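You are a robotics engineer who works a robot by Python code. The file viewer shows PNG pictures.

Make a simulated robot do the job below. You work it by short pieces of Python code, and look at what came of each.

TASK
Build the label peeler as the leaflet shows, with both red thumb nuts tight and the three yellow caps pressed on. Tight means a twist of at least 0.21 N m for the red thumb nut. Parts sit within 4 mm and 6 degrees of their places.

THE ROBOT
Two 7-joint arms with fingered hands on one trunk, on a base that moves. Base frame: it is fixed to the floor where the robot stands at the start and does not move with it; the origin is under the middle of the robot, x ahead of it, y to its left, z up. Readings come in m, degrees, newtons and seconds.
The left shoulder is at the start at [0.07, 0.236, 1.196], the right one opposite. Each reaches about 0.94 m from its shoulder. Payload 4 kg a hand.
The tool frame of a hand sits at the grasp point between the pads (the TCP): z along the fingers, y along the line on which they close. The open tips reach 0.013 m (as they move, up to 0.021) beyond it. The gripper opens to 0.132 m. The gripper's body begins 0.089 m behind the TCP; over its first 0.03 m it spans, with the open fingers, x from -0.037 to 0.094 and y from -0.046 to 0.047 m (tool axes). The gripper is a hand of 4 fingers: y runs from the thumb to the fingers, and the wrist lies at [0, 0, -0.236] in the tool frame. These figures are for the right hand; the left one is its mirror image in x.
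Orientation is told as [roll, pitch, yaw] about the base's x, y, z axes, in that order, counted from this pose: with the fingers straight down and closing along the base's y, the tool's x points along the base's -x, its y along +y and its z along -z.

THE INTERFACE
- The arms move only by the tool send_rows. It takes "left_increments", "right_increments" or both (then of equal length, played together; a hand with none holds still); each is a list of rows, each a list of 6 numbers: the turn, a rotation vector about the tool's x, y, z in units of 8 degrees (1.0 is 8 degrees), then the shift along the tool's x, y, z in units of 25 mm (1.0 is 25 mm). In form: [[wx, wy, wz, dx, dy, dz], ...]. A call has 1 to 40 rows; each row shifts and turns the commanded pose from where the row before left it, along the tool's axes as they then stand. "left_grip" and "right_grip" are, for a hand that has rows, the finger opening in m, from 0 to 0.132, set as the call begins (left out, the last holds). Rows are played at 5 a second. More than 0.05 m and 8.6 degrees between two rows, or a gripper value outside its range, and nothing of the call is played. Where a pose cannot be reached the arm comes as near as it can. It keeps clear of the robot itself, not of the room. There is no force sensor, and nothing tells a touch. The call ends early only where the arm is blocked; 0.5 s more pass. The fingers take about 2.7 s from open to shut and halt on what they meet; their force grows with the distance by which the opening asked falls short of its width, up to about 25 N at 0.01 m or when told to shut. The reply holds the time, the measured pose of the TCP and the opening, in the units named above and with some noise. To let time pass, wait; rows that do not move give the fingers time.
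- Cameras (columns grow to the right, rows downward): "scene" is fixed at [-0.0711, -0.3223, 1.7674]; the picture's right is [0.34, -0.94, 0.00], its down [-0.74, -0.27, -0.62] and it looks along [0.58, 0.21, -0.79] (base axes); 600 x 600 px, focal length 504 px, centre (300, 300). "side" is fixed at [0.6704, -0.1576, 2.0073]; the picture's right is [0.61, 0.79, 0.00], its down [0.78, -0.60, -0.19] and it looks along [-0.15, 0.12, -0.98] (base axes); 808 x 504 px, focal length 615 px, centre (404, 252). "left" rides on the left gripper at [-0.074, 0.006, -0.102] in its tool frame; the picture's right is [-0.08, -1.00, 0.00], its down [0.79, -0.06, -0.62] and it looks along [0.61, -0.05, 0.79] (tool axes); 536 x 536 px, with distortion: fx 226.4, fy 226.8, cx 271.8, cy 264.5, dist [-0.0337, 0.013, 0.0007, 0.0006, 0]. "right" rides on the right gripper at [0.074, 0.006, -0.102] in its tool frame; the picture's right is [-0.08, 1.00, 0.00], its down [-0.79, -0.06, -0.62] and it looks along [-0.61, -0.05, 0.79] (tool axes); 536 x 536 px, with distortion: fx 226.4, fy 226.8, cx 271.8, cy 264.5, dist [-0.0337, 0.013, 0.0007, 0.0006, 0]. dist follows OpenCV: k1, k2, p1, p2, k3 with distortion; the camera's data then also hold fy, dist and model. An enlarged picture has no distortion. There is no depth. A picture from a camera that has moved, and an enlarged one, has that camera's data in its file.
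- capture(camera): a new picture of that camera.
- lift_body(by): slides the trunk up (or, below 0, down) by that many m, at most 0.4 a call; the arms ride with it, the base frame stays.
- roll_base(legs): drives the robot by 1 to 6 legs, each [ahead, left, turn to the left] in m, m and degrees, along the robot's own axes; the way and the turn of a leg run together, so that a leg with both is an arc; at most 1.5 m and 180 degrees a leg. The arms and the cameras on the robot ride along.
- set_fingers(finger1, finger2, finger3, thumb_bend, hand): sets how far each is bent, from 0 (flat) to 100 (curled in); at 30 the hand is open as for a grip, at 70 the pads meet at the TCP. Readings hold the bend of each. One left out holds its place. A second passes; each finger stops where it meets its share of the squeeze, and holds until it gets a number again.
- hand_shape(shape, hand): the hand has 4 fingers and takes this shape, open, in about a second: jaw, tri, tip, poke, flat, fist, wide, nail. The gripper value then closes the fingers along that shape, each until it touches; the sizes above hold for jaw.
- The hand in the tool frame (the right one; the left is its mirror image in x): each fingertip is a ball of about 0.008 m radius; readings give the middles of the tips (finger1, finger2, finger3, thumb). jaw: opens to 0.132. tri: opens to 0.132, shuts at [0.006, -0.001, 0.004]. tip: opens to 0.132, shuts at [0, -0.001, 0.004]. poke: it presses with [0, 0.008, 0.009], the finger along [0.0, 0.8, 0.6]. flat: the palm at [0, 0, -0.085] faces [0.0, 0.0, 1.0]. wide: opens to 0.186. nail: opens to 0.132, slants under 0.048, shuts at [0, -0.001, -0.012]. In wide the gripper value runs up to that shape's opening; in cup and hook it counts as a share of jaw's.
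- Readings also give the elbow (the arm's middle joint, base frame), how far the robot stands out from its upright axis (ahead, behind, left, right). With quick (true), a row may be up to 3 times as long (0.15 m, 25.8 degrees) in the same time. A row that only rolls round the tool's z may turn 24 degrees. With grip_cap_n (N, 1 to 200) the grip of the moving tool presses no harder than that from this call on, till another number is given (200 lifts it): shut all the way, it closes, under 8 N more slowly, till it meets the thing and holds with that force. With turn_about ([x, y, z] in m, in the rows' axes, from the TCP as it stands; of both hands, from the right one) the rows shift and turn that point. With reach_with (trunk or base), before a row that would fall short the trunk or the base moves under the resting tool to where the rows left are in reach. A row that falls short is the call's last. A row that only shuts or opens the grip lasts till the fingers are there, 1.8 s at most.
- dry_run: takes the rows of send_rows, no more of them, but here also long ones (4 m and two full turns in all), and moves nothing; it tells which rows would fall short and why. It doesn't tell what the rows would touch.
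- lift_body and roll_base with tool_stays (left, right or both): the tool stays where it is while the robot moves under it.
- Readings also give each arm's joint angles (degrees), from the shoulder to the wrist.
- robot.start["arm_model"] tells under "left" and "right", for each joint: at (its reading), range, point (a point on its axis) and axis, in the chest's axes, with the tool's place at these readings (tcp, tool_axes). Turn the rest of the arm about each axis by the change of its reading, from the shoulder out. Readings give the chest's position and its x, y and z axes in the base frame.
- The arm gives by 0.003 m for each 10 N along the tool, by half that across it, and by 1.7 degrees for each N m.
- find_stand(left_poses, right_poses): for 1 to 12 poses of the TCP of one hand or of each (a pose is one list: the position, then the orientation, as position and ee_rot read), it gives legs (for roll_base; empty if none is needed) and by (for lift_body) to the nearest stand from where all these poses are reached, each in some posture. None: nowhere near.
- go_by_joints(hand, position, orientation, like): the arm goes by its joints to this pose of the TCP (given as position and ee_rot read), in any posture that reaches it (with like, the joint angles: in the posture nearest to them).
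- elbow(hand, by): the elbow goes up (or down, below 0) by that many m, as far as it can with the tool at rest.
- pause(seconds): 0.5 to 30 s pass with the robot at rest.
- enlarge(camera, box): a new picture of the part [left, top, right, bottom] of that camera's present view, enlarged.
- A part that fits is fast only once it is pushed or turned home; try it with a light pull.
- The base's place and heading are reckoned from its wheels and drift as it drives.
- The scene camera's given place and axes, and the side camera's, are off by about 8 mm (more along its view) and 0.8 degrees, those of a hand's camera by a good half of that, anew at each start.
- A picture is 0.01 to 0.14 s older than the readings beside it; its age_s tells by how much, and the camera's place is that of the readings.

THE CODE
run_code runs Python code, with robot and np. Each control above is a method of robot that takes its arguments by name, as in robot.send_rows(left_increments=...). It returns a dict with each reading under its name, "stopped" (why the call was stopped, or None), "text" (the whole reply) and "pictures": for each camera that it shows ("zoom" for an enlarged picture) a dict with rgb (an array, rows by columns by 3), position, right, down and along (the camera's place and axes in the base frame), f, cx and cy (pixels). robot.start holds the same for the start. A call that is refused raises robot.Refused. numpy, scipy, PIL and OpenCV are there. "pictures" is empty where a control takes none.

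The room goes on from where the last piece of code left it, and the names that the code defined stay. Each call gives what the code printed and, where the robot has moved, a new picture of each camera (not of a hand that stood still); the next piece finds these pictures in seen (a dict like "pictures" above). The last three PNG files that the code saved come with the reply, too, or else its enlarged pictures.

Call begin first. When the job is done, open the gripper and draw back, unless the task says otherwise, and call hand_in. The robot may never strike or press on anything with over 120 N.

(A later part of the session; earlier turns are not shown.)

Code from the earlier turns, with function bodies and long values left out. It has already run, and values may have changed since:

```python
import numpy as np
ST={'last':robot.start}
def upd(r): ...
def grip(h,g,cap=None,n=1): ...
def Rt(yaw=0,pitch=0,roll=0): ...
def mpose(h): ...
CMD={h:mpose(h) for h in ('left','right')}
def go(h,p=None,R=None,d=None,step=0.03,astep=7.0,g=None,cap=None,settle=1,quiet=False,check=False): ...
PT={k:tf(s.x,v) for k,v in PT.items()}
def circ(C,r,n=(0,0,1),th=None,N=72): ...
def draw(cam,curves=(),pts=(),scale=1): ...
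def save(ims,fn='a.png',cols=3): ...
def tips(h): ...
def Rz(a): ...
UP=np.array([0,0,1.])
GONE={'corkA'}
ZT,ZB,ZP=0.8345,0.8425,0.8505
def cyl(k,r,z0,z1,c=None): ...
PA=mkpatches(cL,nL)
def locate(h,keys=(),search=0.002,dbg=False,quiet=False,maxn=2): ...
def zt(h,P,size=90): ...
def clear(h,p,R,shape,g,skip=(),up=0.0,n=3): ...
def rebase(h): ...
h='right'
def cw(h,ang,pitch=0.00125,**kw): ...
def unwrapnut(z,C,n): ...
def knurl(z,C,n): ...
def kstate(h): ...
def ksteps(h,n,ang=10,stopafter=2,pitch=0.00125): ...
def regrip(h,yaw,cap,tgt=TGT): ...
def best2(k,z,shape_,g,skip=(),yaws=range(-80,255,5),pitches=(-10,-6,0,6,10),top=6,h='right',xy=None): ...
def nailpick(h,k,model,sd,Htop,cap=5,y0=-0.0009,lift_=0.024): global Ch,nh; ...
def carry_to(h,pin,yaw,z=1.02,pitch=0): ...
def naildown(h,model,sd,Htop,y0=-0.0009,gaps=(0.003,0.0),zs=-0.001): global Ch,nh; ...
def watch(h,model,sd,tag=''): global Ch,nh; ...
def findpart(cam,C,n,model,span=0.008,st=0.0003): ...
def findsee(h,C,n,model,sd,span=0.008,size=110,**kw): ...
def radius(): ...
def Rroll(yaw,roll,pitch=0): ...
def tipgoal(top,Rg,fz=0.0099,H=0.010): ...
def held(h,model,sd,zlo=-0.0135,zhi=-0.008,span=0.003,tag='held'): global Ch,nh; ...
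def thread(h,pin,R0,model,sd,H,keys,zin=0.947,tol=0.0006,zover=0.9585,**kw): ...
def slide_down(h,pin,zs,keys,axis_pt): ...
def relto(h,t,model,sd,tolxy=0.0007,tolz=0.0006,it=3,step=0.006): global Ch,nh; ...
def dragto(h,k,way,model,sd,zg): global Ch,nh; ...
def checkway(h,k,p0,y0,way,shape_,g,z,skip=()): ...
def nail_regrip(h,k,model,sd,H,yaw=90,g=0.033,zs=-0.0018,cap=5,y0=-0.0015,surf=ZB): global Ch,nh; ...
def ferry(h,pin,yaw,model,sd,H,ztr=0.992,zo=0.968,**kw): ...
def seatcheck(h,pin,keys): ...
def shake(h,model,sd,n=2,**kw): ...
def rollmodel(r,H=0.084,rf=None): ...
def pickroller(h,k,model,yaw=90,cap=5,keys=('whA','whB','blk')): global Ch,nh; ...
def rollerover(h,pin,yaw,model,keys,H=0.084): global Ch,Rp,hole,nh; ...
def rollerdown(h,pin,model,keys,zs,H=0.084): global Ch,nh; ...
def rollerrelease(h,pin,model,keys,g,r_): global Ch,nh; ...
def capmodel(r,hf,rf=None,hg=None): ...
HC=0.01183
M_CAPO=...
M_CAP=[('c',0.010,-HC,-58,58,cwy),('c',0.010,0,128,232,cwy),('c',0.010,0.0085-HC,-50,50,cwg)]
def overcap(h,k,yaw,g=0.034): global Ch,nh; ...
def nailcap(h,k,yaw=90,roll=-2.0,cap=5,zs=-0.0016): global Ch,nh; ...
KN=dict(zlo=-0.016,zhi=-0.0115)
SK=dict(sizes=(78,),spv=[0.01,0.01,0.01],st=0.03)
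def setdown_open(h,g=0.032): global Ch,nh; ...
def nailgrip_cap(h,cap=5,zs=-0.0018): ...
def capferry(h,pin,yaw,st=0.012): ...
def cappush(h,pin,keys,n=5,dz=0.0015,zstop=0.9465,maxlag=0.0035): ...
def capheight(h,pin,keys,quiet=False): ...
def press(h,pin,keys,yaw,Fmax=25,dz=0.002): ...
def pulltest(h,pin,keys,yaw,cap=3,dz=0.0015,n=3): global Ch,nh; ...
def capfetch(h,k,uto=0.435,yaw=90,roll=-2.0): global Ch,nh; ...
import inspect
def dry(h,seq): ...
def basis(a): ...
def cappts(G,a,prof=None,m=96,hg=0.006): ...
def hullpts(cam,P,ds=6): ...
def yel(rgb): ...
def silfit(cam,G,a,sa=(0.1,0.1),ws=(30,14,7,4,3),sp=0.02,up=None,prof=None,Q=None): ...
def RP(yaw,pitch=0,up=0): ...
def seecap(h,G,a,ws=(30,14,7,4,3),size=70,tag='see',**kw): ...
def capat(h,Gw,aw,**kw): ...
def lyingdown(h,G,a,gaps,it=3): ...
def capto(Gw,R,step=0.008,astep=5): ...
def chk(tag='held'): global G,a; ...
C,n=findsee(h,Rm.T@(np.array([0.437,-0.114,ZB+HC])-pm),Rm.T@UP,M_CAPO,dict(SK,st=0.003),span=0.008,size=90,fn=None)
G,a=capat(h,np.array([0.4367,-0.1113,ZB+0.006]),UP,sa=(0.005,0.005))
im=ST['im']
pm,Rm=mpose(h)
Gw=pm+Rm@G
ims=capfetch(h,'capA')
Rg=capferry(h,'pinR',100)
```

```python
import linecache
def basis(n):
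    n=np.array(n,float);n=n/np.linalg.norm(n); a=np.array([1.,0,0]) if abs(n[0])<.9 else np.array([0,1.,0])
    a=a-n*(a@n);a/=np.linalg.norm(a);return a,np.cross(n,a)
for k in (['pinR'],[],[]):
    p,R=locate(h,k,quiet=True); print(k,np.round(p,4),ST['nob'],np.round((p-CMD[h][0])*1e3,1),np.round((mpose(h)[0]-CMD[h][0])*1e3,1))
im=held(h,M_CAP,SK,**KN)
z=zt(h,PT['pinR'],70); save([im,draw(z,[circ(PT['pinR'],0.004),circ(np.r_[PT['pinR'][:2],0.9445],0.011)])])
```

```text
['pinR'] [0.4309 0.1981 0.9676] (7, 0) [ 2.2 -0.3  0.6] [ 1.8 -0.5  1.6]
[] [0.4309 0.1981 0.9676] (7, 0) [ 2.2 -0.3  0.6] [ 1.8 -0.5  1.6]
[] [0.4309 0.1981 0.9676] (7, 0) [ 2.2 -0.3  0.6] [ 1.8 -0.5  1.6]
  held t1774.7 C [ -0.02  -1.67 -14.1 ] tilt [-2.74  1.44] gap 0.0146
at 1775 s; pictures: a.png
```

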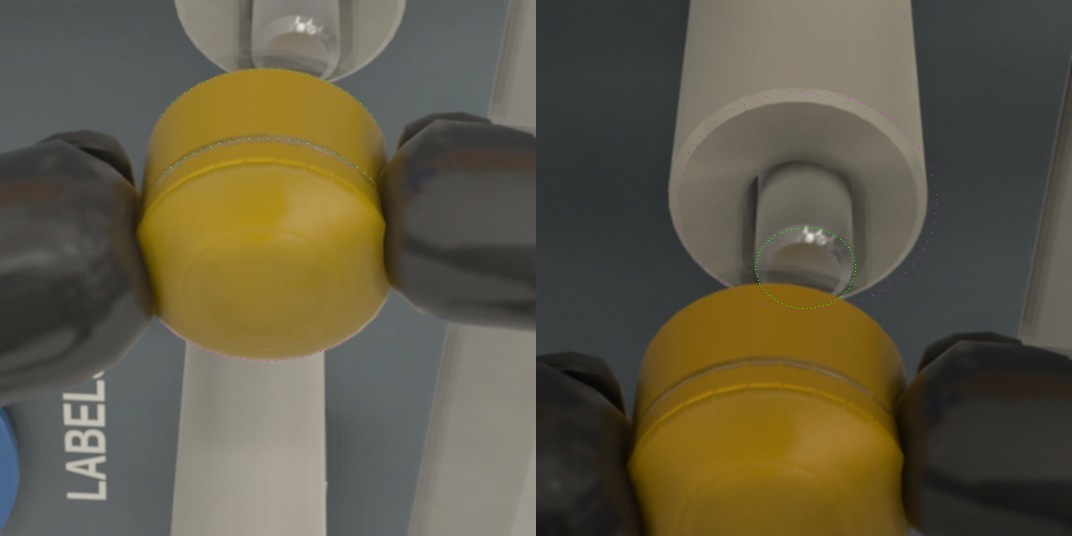

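```python
hole=thread(h,'pinR',Rg,M_CAP,SK,HC,[],zin=0.9535,tol=0.0005,zover=0.958,zlo=-0.02,zhi=-0.006,span=0.005)
cappush(h,'pinR',[],n=6,zstop=0.948)
```

```text
held t1774.7 C [ -0.04  -1.67 -14.08] tilt [-2.71  1.46] gap 0.0146
  hole err mm [ 2.32 -0.37 11.82] tilt 0.4 (7, 0)
  held t1775.6 C [ -0.02  -1.66 -14.1 ] tilt [-2.65  1.16] gap 0.0146
  hole err mm [-1.06 -0.42  0.51] tilt 0.4 (8, 0)
  held t1776.1 C [ -0.04  -1.65 -14.07] tilt [-2.69  1.35] gap 0.0146
  hole err mm [-0.66  0.05 -0.16] tilt 0.3 (8, 0)
  held t1776.6 C [ -0.03  -1.64 -14.08] tilt [-2.68  1.32] gap 0.0146
  hole err mm [-0.42  0.44  0.13] tilt 0.3 (8, 0)
  held t1777.8 C [  0.    -1.65 -14.14] tilt [-2.68  1.22] gap 0.0146
  in: hole [0.4308 0.198  0.9543] off [ 0.13 -0.25] z lag mm 0.8
  held t1778.7 C [  0.06  -1.47 -14.5 ] tilt [-4.13  1.62] gap 0.0126
   bottom 0.9529 off [ 0.26 -0.29] tilt [-0.6  1.1] lag -0.3 (7, 0)
  held t1779.4 C [  0.15  -1.68 -13.91] tilt [-4.71  1.5 ] gap 0.0116
   bottom 0.9501 off [ 0.22 -0.51] tilt [-0.5  1.6] lag -1.0 (6, 0)
  held t1779.8 C [  0.15  -1.7  -13.9 ] tilt [-4.77  1.56] gap 0.0116
   bottom 0.9493 off [-0.33 -0.49] tilt [-0.7  1.7] lag -0.3 (6, 0)
  held t1780.3 C [  0.17  -1.68 -13.93] tilt [-4.8   1.67] gap 0.0116
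   bottom 0.9477 off [-0.11 -0.22] tilt [-0.8  1.8] lag -0.4 (6, 0)
at 1780 s; pictures: scene, right, side, a.png
```

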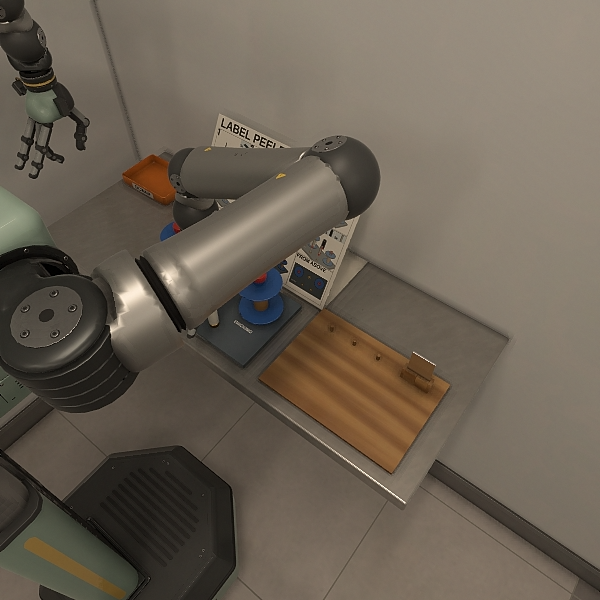

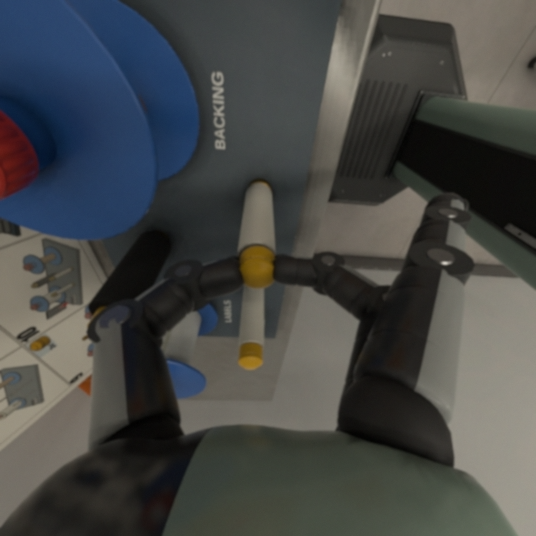

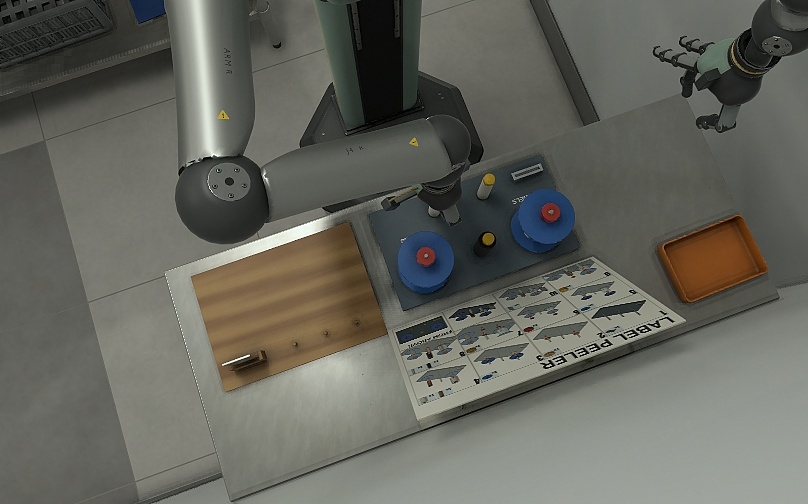

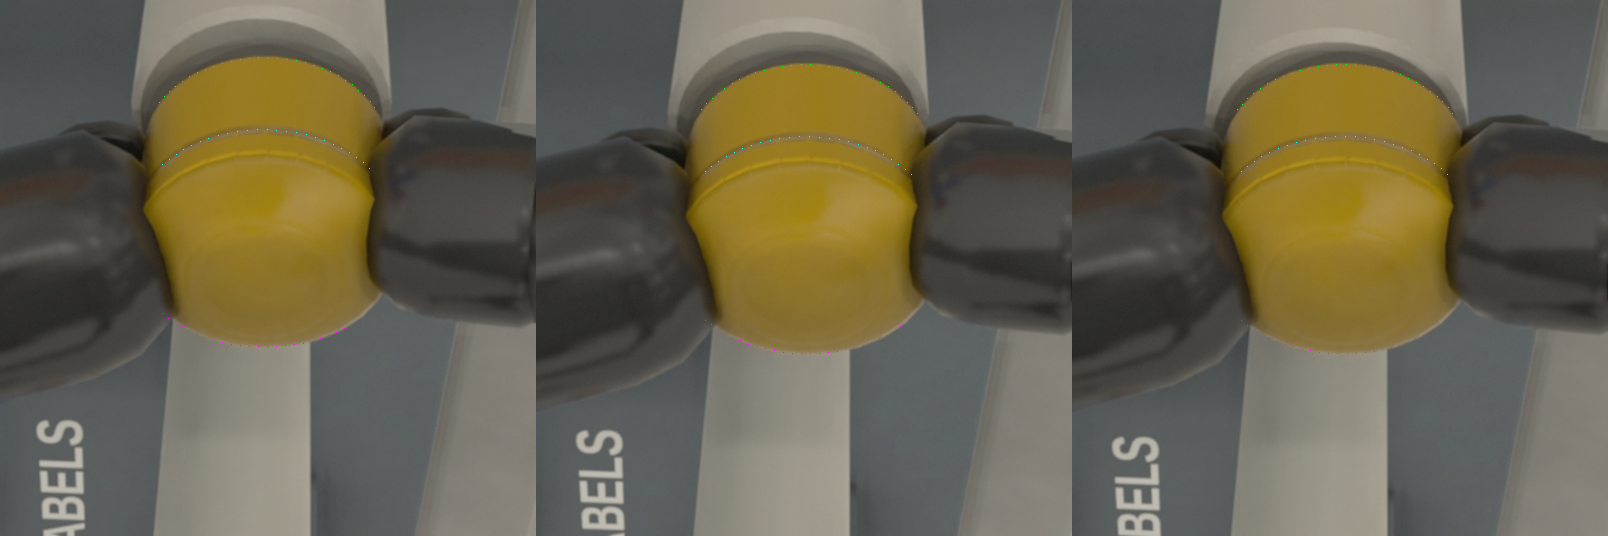

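```python
grip(h,0.032,cap=5); grip(h,0.032,n=2)
im=capheight(h,'pinR',[]); rebase(h)
go(h,d=[0,0,0.025],step=0.008,settle=0,quiet=True); go(h,np.r_[CMD[h][0][:2],1.015],Rt(100),settle=1,quiet=True)
assert abs(ST['capz']-0.9455)<0.002
upd(robot.hand_shape(shape='poke',hand=h)); print(tips(h).round(4))
press(h,'pinR',[],100,Fmax=24)
```

```text
cap on pinR bottom 0.9452 off [-0.23  0.35] tilt [-0.2  2. ] score 0.87 (6, 0)
[[ 0.0233  0.0103 -0.0319]
 [-0.0006  0.0111 -0.0288]
 [-0.0229  0.0093 -0.0303]
 [ 0.0006  0.0026  0.005 ]]
  servo err mm [-0.53  0.13  0.24] n (15, 0) tries 3 true-cmd [-0.8  0.4 -0.9] [-0.05 -0.22  0.36]
  TCP 0.9784 lag 0.1 mm (0 N) thumb [ 0.2 -0.5  3.6] off [ 1.4 -0. ] rim [(0.9456, 18.4)] (15, 0)
  TCP 0.9760 lag -0.2 mm (-1 N) thumb [ 0.2 -0.5  3.6] off [ 0.8 -0.2] rim [(0.9461, 17.2)] (14, 0)
  TCP 0.9750 lag 0.8 mm (3 N) thumb [-0.3  0.3  3.1] off [-0.7  1.2] rim [(0.9459, 21.1)] (14, 0)
  TCP 0.9743 lag 2.1 mm (7 N) thumb [-0.8  1.4  3.1] off [-0.9  1.2] rim [(0.9456, 17.5)] (14, 0)
  TCP 0.9742 lag 3.9 mm (13 N) thumb [-0.5  1.5  2.9] off [-0.6  1. ] rim [(0.9455, 19.8)] (14, 0)
  TCP 0.9735 lag 5.2 mm (17 N) thumb [0.  1.8 0.9] off [-0.4  0.5] rim [(0.9455, 21.1)] (14, 0)
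  TCP 0.9733 lag 7.1 mm (24 N) thumb [0.  1.8 0.9] off [-0.2  0.6] rim [(0.9455, 21.8)] (14, 0)
  TCP 0.9732 lag 9.0 mm (30 N) thumb [0.  1.8 0.9] off [-0.   0.6] rim [(0.9454, 23.8)] (14, 0)
  cap on pinR bottom 0.9451 off [0.25 0.09] tilt [-0.2  1.8] score 0.95 (18, 0)
at 1797 s; pictures: scene, right, side, a.png
```

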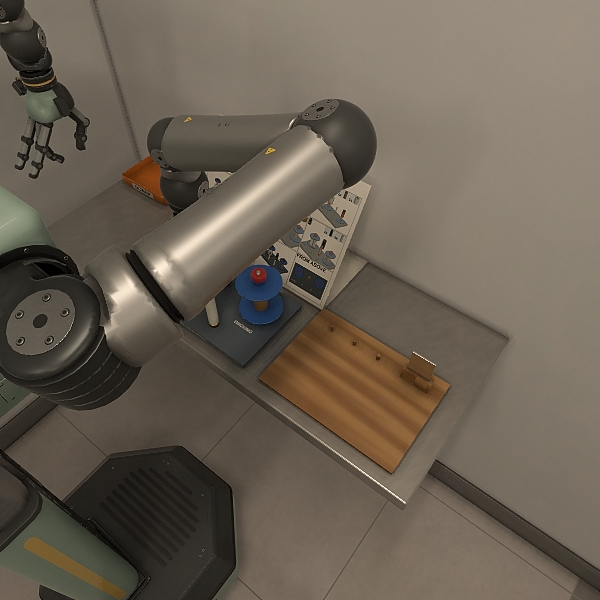

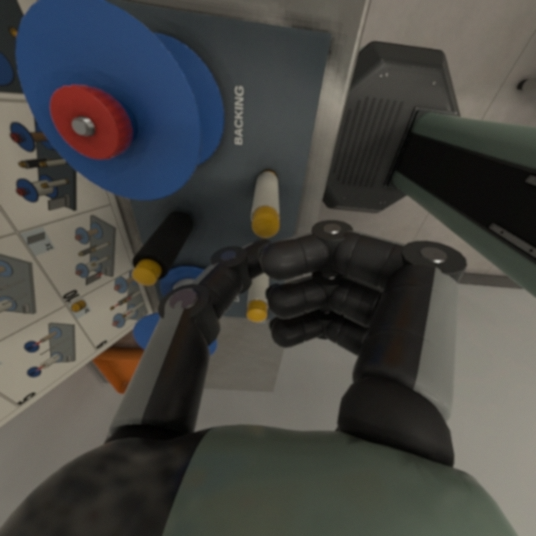

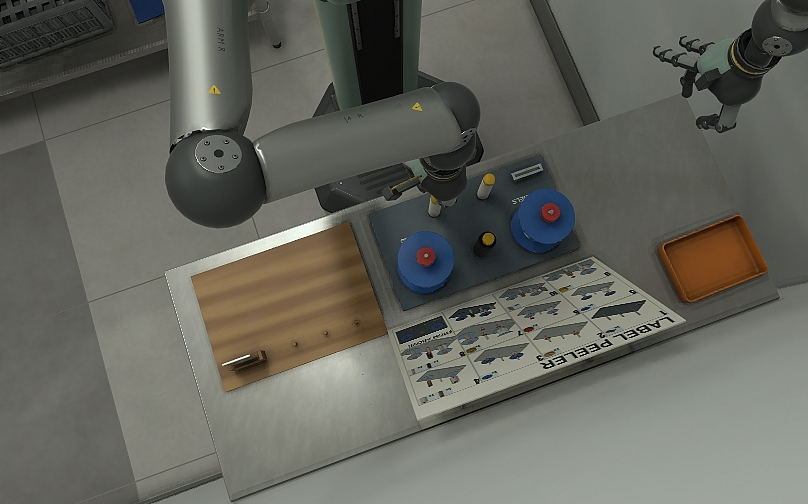

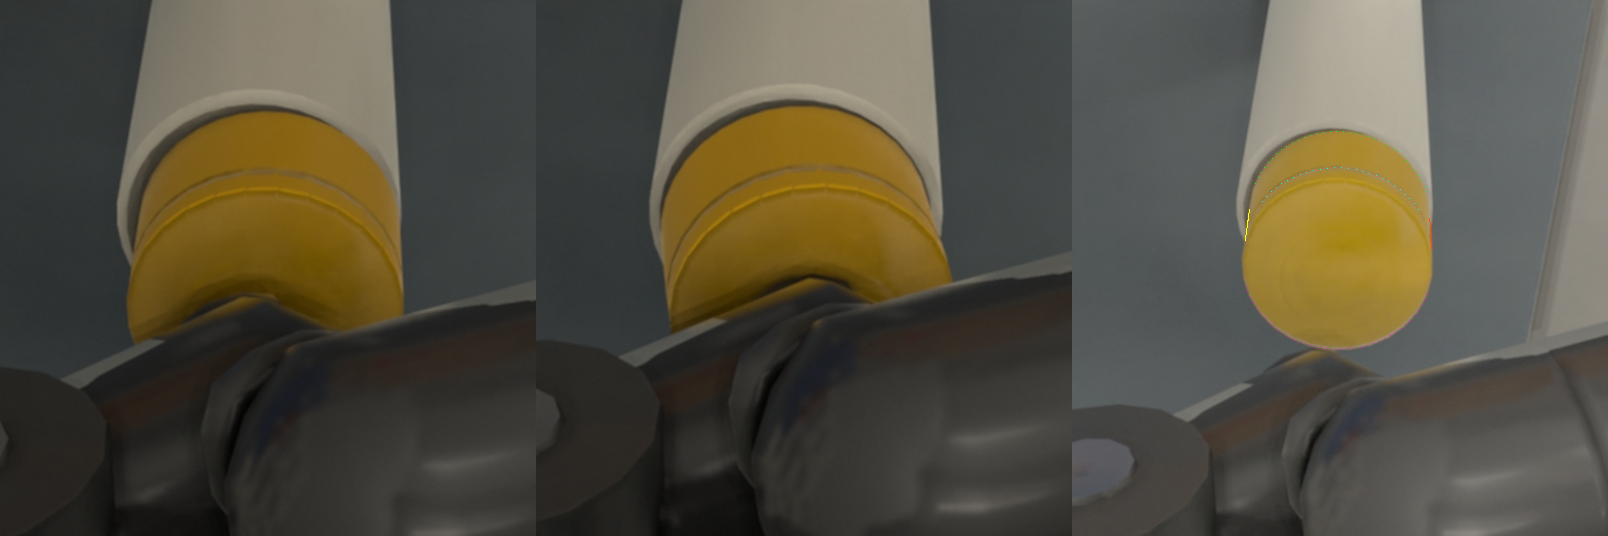

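```python
pulltest(h,'pinR',[],100)
```

```text
servo err mm [0.1  0.21 0.56] n (11, 0) tries 1 true-cmd [0.1 0.2 0.6] [ 0.29  0.22 -0.1 ]
  servo err mm [-0.34  0.36 -0.13] n (9, 0) tries 3 true-cmd [-0.9  0.8 -0. ] [ 0.31  0.18 -0.11]
  cap on pinR bottom 0.9452 off [ 0.19 -0.01] tilt [-0.  2.] score 0.91 (9, 0)
  closed after 3 gap 0.0158 [[0.0229, 0.0916, -0.0041], [-0.0006, 0.015, 0.0052], [-0.023, 0.0911, -0.0047], [-0.0009, -0.0182, 0.0036]]
  held t1808.9 C [-0.11 -0.95  3.32] tilt [-2.44 -0.18] gap 0.0158
   up 0.0: bottom 0.9453 tilt [-0.1  2.1] lag 0.0
  held t1809.4 C [-0.09 -0.94  3.27] tilt [-2.48 -0.15] gap 0.0158
   up 1.5: bottom 0.9454 tilt [-0.1  2.1] lag -1.5
  held t1809.9 C [-0.17 -1.19  4.45] tilt [-2.53  0.04] gap 0.0157
   up 3.0: bottom 0.9457 tilt [-0.3  2.3] lag -1.5
  held t1810.5 C [-0.31 -0.85  6.56] tilt [-2.57 -0.15] gap 0.0156
   up 4.5: bottom 0.9454 tilt [-0.1  2.3] lag -1.1
  cap on pinR bottom 0.9453 off [ 0.24 -0.04] tilt [0. 2.] score 0.91 (10, 0)
at 1815 s; pictures: scene, right, side, a.png
```

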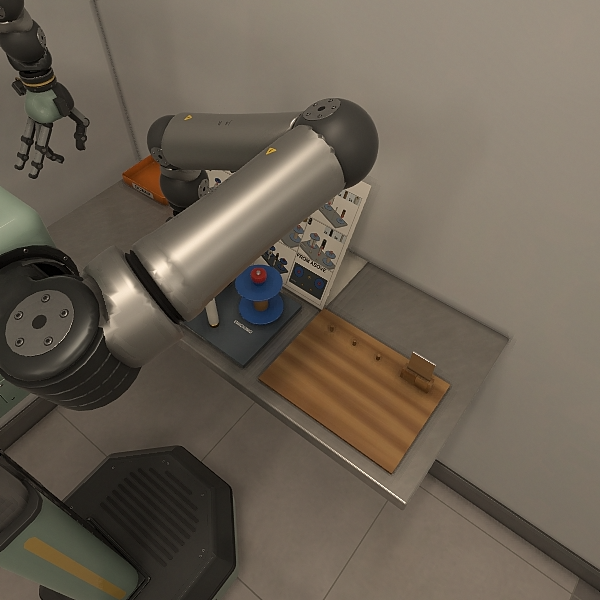

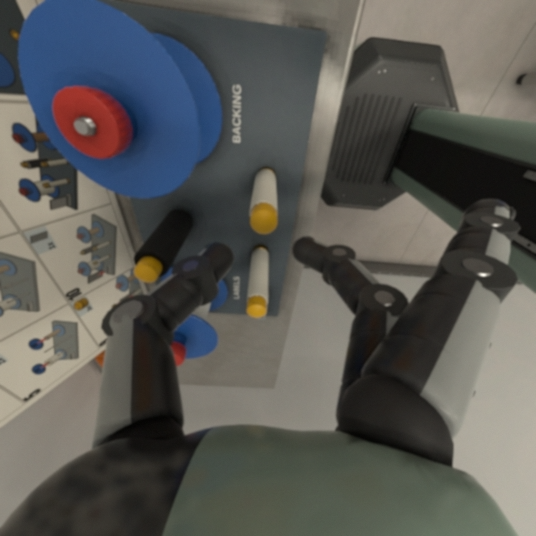

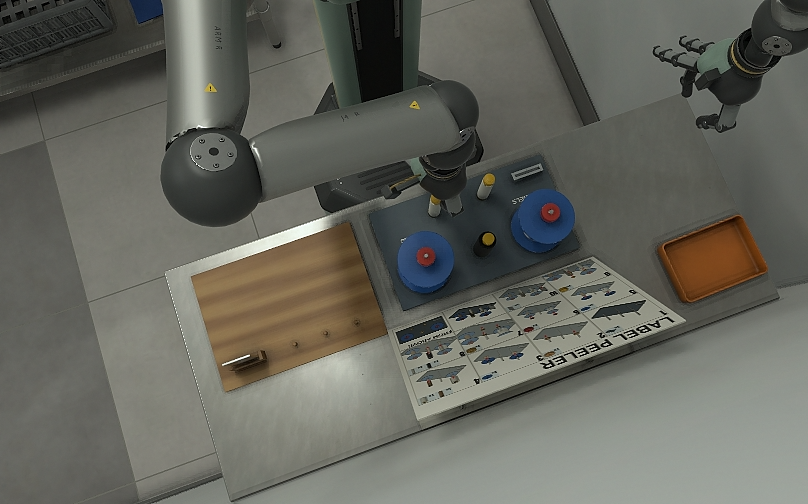

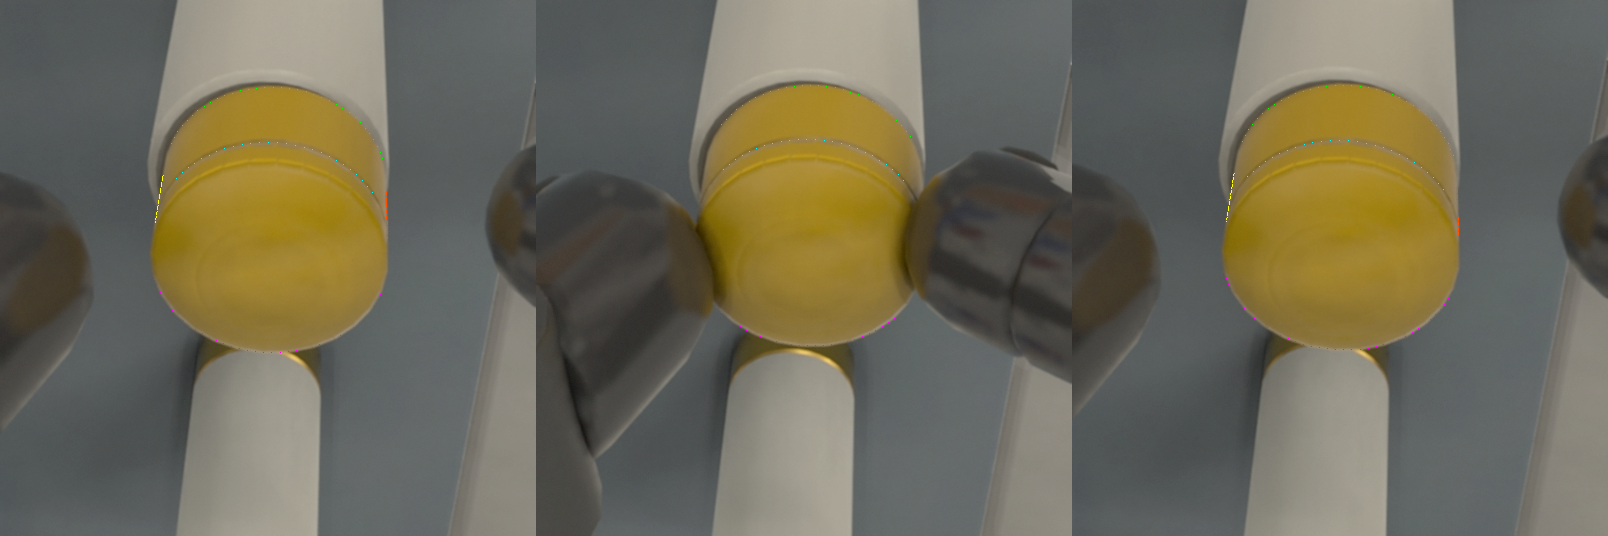

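```python
cyl('cappinR',0.010,0.9445,0.961,PT['pinR']); GONE.add('pinR')
go(h,[0.42,0.22,1.03],settle=0,quiet=True)
go(h,[0.40,0.385,1.03],Rt(90),settle=0,check=True)
for yw in (0,30,45,60,90,120): print(yw,clear(h,np.array([0.4235,0.393,0.93]),Rt(yw),'jaw',0.03,up=0.08,n=3))
print(clear(h,np.array([0.41,0.40,0.96]),Rt(90),'tip',0.06,up=0.08,n=3))
grip(h,0.07,cap=10)
go(h,[0.41,0.42,0.97],Rt(90),settle=2,check=True)
p,R=locate(h,[]); z=zt(h,[0.4235,0.393,0.87],150); S=[z]; save([z['rgb']])
```

```text
right t1817.3 cmd [0.4   0.385 1.03 ] err mm [-1.7 -0.3 -0.9] deg [-0.5 -0.1 -0. ] gap 0.0329 q [107, -14, -104, 99, -70, 13, 22]
0 [('cappinL', 28.0), ('uLf', 34.5), ('rolpinL', 34.9)]
30 [('uLf', 26.1), ('cappinL', 35.6), ('rolpinL', 40.6)]
45 [('uLf', 18.2), ('rollL', 39.0), ('redB', 43.5)]
60 [('uLf', 12.5), ('rollL', 32.8), ('redB', 34.5)]
90 [('uLf', 11.0), ('rollL', 31.0), ('redB', 31.8)]
120 [('uLf', 22.3), ('rolpinL', 42.0), ('cappinL', 43.0)]
[('uLf', 25.4), ('redB', 45.1), ('rollL', 45.8)]
right t1819.6 cmd [0.41 0.42 0.97] err mm [-0.6 -0.7 -0.9] deg [-0.2 -0.1 -0.1] gap 0.0701 q [101, -21, -110, 87, -67, 11, 18]
  loc 1 [] true [0.4095 0.4196 0.9695] true-cmd [-0.51 -0.37 -0.51] [-0.32 -0.11  0.11] sd [0.36 0.23 0.95] res 0.0
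at 1820 s; pictures: scene, right, side, a.png
```

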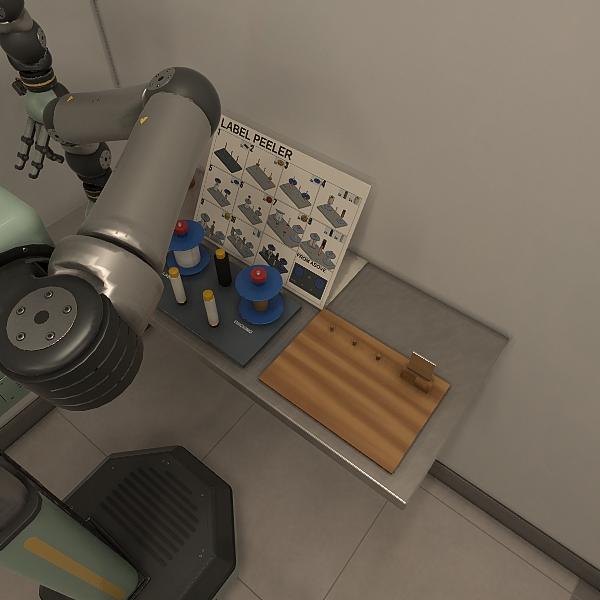

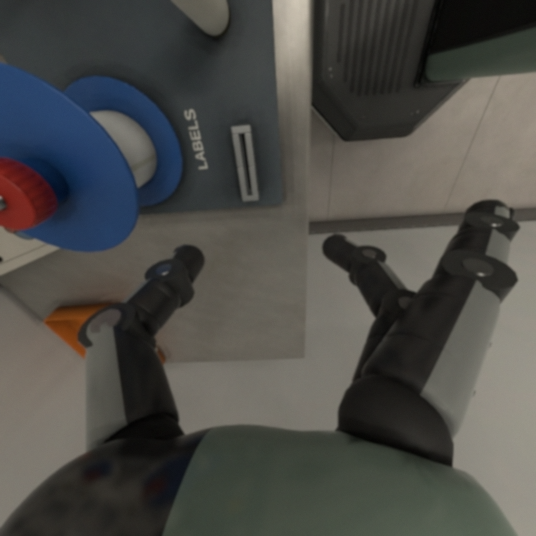

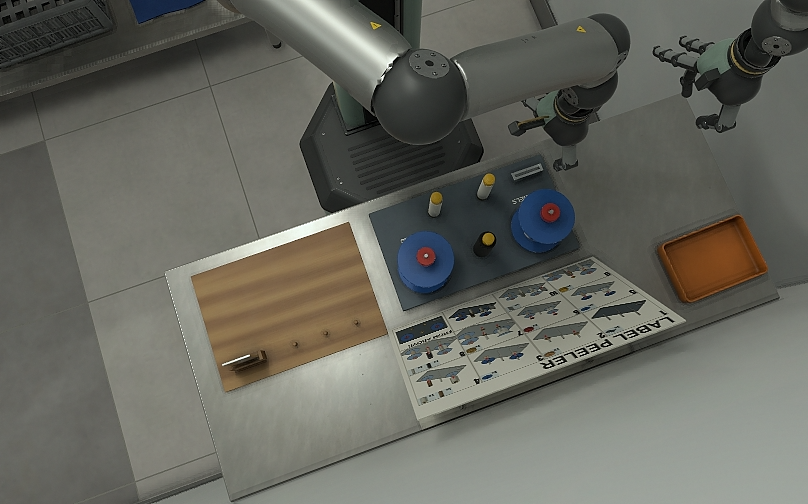

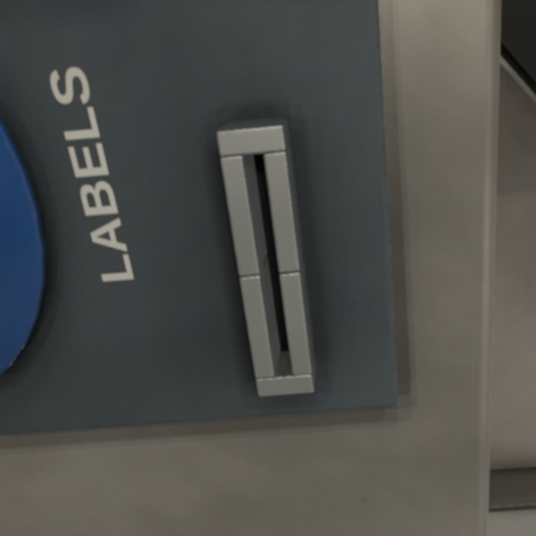

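```python
r1=robot.enlarge(camera='scene',box=[250,225,340,315])['pictures']['zoom']['rgb']
r2=robot.enlarge(camera='side',box=[390,280,520,361])['pictures']['zoom']['rgb']
r3=robot.enlarge(camera='scene',box=[380,330,460,410])['pictures']['zoom']['rgb']
save([r1],'a.png'); save([np.rot90(r2,2)],'b.png'); save([r3],'c.png')
```

```text
at 1820 s; pictures: a.png, b.png, c.png
```

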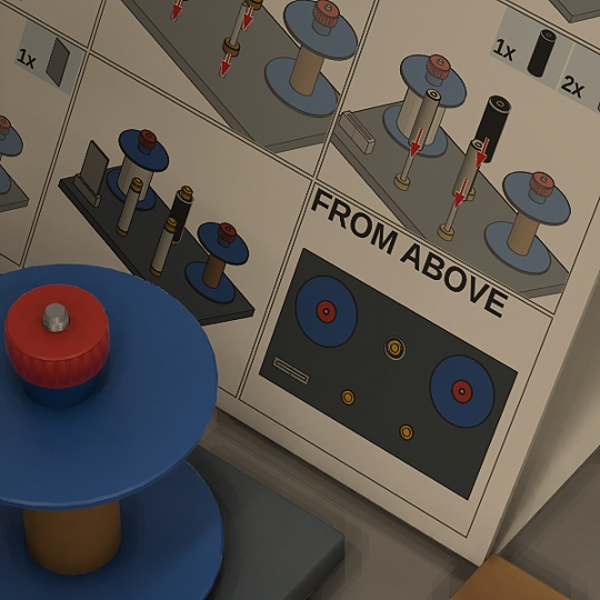

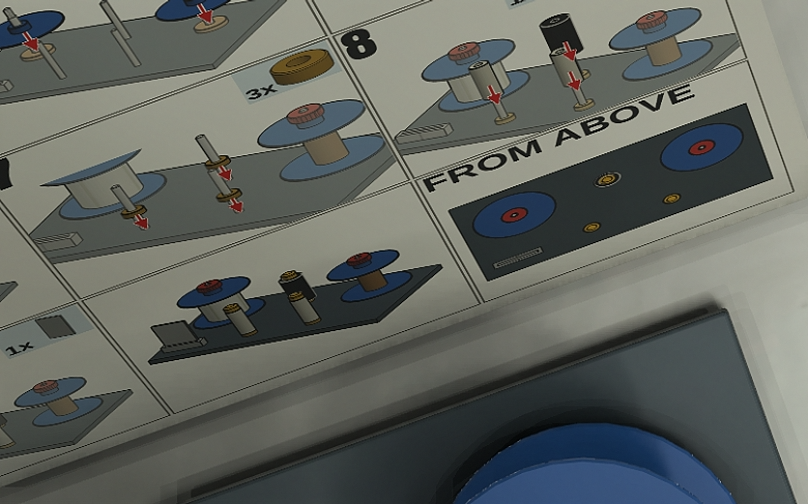

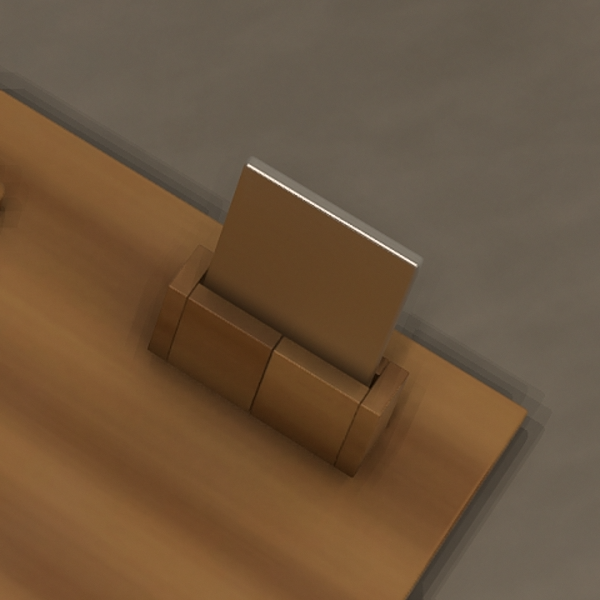

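```python
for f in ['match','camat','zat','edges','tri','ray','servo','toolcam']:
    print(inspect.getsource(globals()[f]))
k0=list(PA.keys())[0]; print(len(PA),k0,{k:(np.shape(v) if np.ndim(v)>1 else v) for k,v in PA[k0].items()})
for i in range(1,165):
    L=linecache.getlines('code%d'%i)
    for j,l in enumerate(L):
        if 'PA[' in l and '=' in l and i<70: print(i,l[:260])
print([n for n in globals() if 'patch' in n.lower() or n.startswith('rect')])
```

```text
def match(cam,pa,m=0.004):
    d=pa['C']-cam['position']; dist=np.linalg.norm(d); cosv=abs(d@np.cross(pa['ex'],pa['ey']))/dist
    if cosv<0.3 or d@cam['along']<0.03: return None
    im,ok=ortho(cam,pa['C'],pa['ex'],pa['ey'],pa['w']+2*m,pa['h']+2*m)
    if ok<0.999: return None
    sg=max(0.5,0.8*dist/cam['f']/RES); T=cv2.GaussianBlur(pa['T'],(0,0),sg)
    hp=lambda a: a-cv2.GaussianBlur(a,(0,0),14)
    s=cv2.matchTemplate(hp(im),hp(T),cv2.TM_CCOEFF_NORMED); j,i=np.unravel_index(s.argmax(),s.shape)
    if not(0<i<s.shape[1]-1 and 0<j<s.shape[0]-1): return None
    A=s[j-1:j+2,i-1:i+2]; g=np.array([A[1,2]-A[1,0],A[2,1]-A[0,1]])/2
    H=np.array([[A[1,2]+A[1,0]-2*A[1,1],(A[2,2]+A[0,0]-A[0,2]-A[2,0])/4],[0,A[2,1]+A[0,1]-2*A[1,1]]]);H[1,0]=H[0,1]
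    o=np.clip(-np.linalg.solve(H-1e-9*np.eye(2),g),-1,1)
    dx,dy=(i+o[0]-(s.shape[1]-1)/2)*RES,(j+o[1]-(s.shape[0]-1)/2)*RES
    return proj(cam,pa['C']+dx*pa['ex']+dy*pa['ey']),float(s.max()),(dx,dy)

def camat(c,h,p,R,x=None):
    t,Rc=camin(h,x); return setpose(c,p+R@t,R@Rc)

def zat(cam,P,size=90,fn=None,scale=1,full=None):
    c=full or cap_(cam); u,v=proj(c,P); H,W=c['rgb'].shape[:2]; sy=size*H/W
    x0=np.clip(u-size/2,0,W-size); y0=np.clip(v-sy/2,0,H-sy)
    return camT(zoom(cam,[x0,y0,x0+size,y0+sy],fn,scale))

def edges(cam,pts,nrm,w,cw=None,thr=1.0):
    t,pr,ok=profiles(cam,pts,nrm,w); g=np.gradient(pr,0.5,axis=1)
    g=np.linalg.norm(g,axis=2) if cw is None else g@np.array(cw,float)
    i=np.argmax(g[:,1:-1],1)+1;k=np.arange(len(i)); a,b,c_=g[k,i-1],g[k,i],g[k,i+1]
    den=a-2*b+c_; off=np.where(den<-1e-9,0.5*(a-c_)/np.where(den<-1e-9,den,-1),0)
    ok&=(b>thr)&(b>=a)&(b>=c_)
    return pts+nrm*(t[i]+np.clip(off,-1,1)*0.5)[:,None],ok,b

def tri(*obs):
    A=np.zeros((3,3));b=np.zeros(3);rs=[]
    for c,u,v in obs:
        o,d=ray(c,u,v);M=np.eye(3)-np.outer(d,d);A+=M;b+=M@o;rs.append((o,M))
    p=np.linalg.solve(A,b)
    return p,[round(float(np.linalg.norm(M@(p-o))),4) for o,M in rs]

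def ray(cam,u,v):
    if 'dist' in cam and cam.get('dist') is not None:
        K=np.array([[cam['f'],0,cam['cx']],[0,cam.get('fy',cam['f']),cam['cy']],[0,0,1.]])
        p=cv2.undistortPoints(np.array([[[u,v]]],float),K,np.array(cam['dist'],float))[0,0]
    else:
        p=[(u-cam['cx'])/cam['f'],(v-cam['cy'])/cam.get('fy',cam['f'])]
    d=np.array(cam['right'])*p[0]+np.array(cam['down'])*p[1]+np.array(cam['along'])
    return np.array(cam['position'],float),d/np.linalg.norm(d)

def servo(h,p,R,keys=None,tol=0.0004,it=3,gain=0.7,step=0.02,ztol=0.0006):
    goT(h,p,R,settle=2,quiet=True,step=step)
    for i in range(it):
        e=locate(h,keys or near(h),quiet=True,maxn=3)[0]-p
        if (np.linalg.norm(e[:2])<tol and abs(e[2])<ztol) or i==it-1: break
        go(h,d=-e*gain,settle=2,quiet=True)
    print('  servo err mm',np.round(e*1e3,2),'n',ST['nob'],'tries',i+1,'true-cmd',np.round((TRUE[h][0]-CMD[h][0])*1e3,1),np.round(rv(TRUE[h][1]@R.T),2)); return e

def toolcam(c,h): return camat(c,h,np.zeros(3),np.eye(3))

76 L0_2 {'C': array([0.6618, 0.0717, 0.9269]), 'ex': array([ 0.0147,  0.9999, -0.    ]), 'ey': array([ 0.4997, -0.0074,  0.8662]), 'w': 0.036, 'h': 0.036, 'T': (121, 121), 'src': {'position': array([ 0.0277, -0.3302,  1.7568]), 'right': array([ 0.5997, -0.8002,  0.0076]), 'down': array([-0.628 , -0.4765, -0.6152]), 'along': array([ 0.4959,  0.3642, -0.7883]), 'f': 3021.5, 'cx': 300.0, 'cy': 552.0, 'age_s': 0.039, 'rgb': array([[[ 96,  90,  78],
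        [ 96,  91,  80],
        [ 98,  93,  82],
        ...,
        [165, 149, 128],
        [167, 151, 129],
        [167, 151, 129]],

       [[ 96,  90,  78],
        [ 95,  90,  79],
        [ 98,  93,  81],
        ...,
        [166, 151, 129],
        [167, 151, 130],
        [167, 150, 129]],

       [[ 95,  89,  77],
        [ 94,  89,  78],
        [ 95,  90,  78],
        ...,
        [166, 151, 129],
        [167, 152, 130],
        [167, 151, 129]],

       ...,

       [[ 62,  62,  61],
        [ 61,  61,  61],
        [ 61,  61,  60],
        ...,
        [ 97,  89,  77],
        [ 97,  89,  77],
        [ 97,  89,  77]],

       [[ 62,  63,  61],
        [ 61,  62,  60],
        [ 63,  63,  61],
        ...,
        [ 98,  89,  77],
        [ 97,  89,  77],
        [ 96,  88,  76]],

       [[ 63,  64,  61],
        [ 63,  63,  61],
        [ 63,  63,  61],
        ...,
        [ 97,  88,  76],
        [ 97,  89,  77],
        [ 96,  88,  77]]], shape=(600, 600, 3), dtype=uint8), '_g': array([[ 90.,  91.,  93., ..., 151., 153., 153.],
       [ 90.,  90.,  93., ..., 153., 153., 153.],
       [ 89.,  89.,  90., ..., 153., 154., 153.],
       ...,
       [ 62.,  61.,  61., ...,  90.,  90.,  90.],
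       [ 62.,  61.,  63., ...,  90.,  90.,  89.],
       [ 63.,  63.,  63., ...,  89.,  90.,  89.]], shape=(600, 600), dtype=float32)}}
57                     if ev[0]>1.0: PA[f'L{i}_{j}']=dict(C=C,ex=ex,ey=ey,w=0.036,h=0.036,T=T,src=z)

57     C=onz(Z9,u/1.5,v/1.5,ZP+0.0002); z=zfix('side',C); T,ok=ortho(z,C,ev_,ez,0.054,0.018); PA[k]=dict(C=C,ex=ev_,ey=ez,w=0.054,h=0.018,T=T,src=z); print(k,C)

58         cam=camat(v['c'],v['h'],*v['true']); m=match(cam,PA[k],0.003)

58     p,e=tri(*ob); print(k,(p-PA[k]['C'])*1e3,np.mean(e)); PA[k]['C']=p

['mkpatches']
at 1820 s; pictures: none, as the robot has not moved
```

```python
SC=np.array([0.4235,0.393,0.87]); S=[zt(h,SC,100)]
for p_,yw in (([0.43,0.40,0.985],45),([0.43,0.385,0.985],0),([0.445,0.375,0.995],-25),([0.405,0.39,0.96],15)):
    c_=clear(h,np.array(p_),Rt(yw),'tip',0.07,n=2); print(c_); assert c_[0][1]>15
    go(h,p_,Rt(yw),settle=3,check=True,quiet=True); locate(h,[]); S.append(zt(h,SC,100))
save([s['rgb'] for s in S])
```

```text
[('uLf', 29.6), ('redB', 38.9)]
  loc 7 [] true [0.4287 0.3997 0.984 ] true-cmd [-1.27 -0.34 -1.03] [-0.28 -0.22 -0.31] sd [0.26 0.22 0.3 ] res 1.9
[('cappinL', 28.4), ('pinL', 36.7)]
  loc 17 [] true [0.4295 0.3838 0.9847] true-cmd [-0.53 -1.18 -0.32] [-0.19 -0.02 -0.1 ] sd [0.22 0.18 0.28] res 1.1
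[('cappinL', 30.8), ('pinL', 39.2)]
  loc 22 [] true [0.4437 0.374  0.995 ] true-cmd [-1.34 -1.   -0.02] [-0.26 -0.19  0.17] sd [0.24 0.19 0.28] res 1.7
[('cappinL', 25.2), ('rolpinL', 32.0)]
  loc 7 [] true [0.4052 0.389  0.9595] true-cmd [ 0.25 -1.03 -0.49] [-0.17 -0.26  0.01] sd [0.28 0.25 0.32] res 0.8
at 1827 s; pictures: scene, right, side, a.png
```

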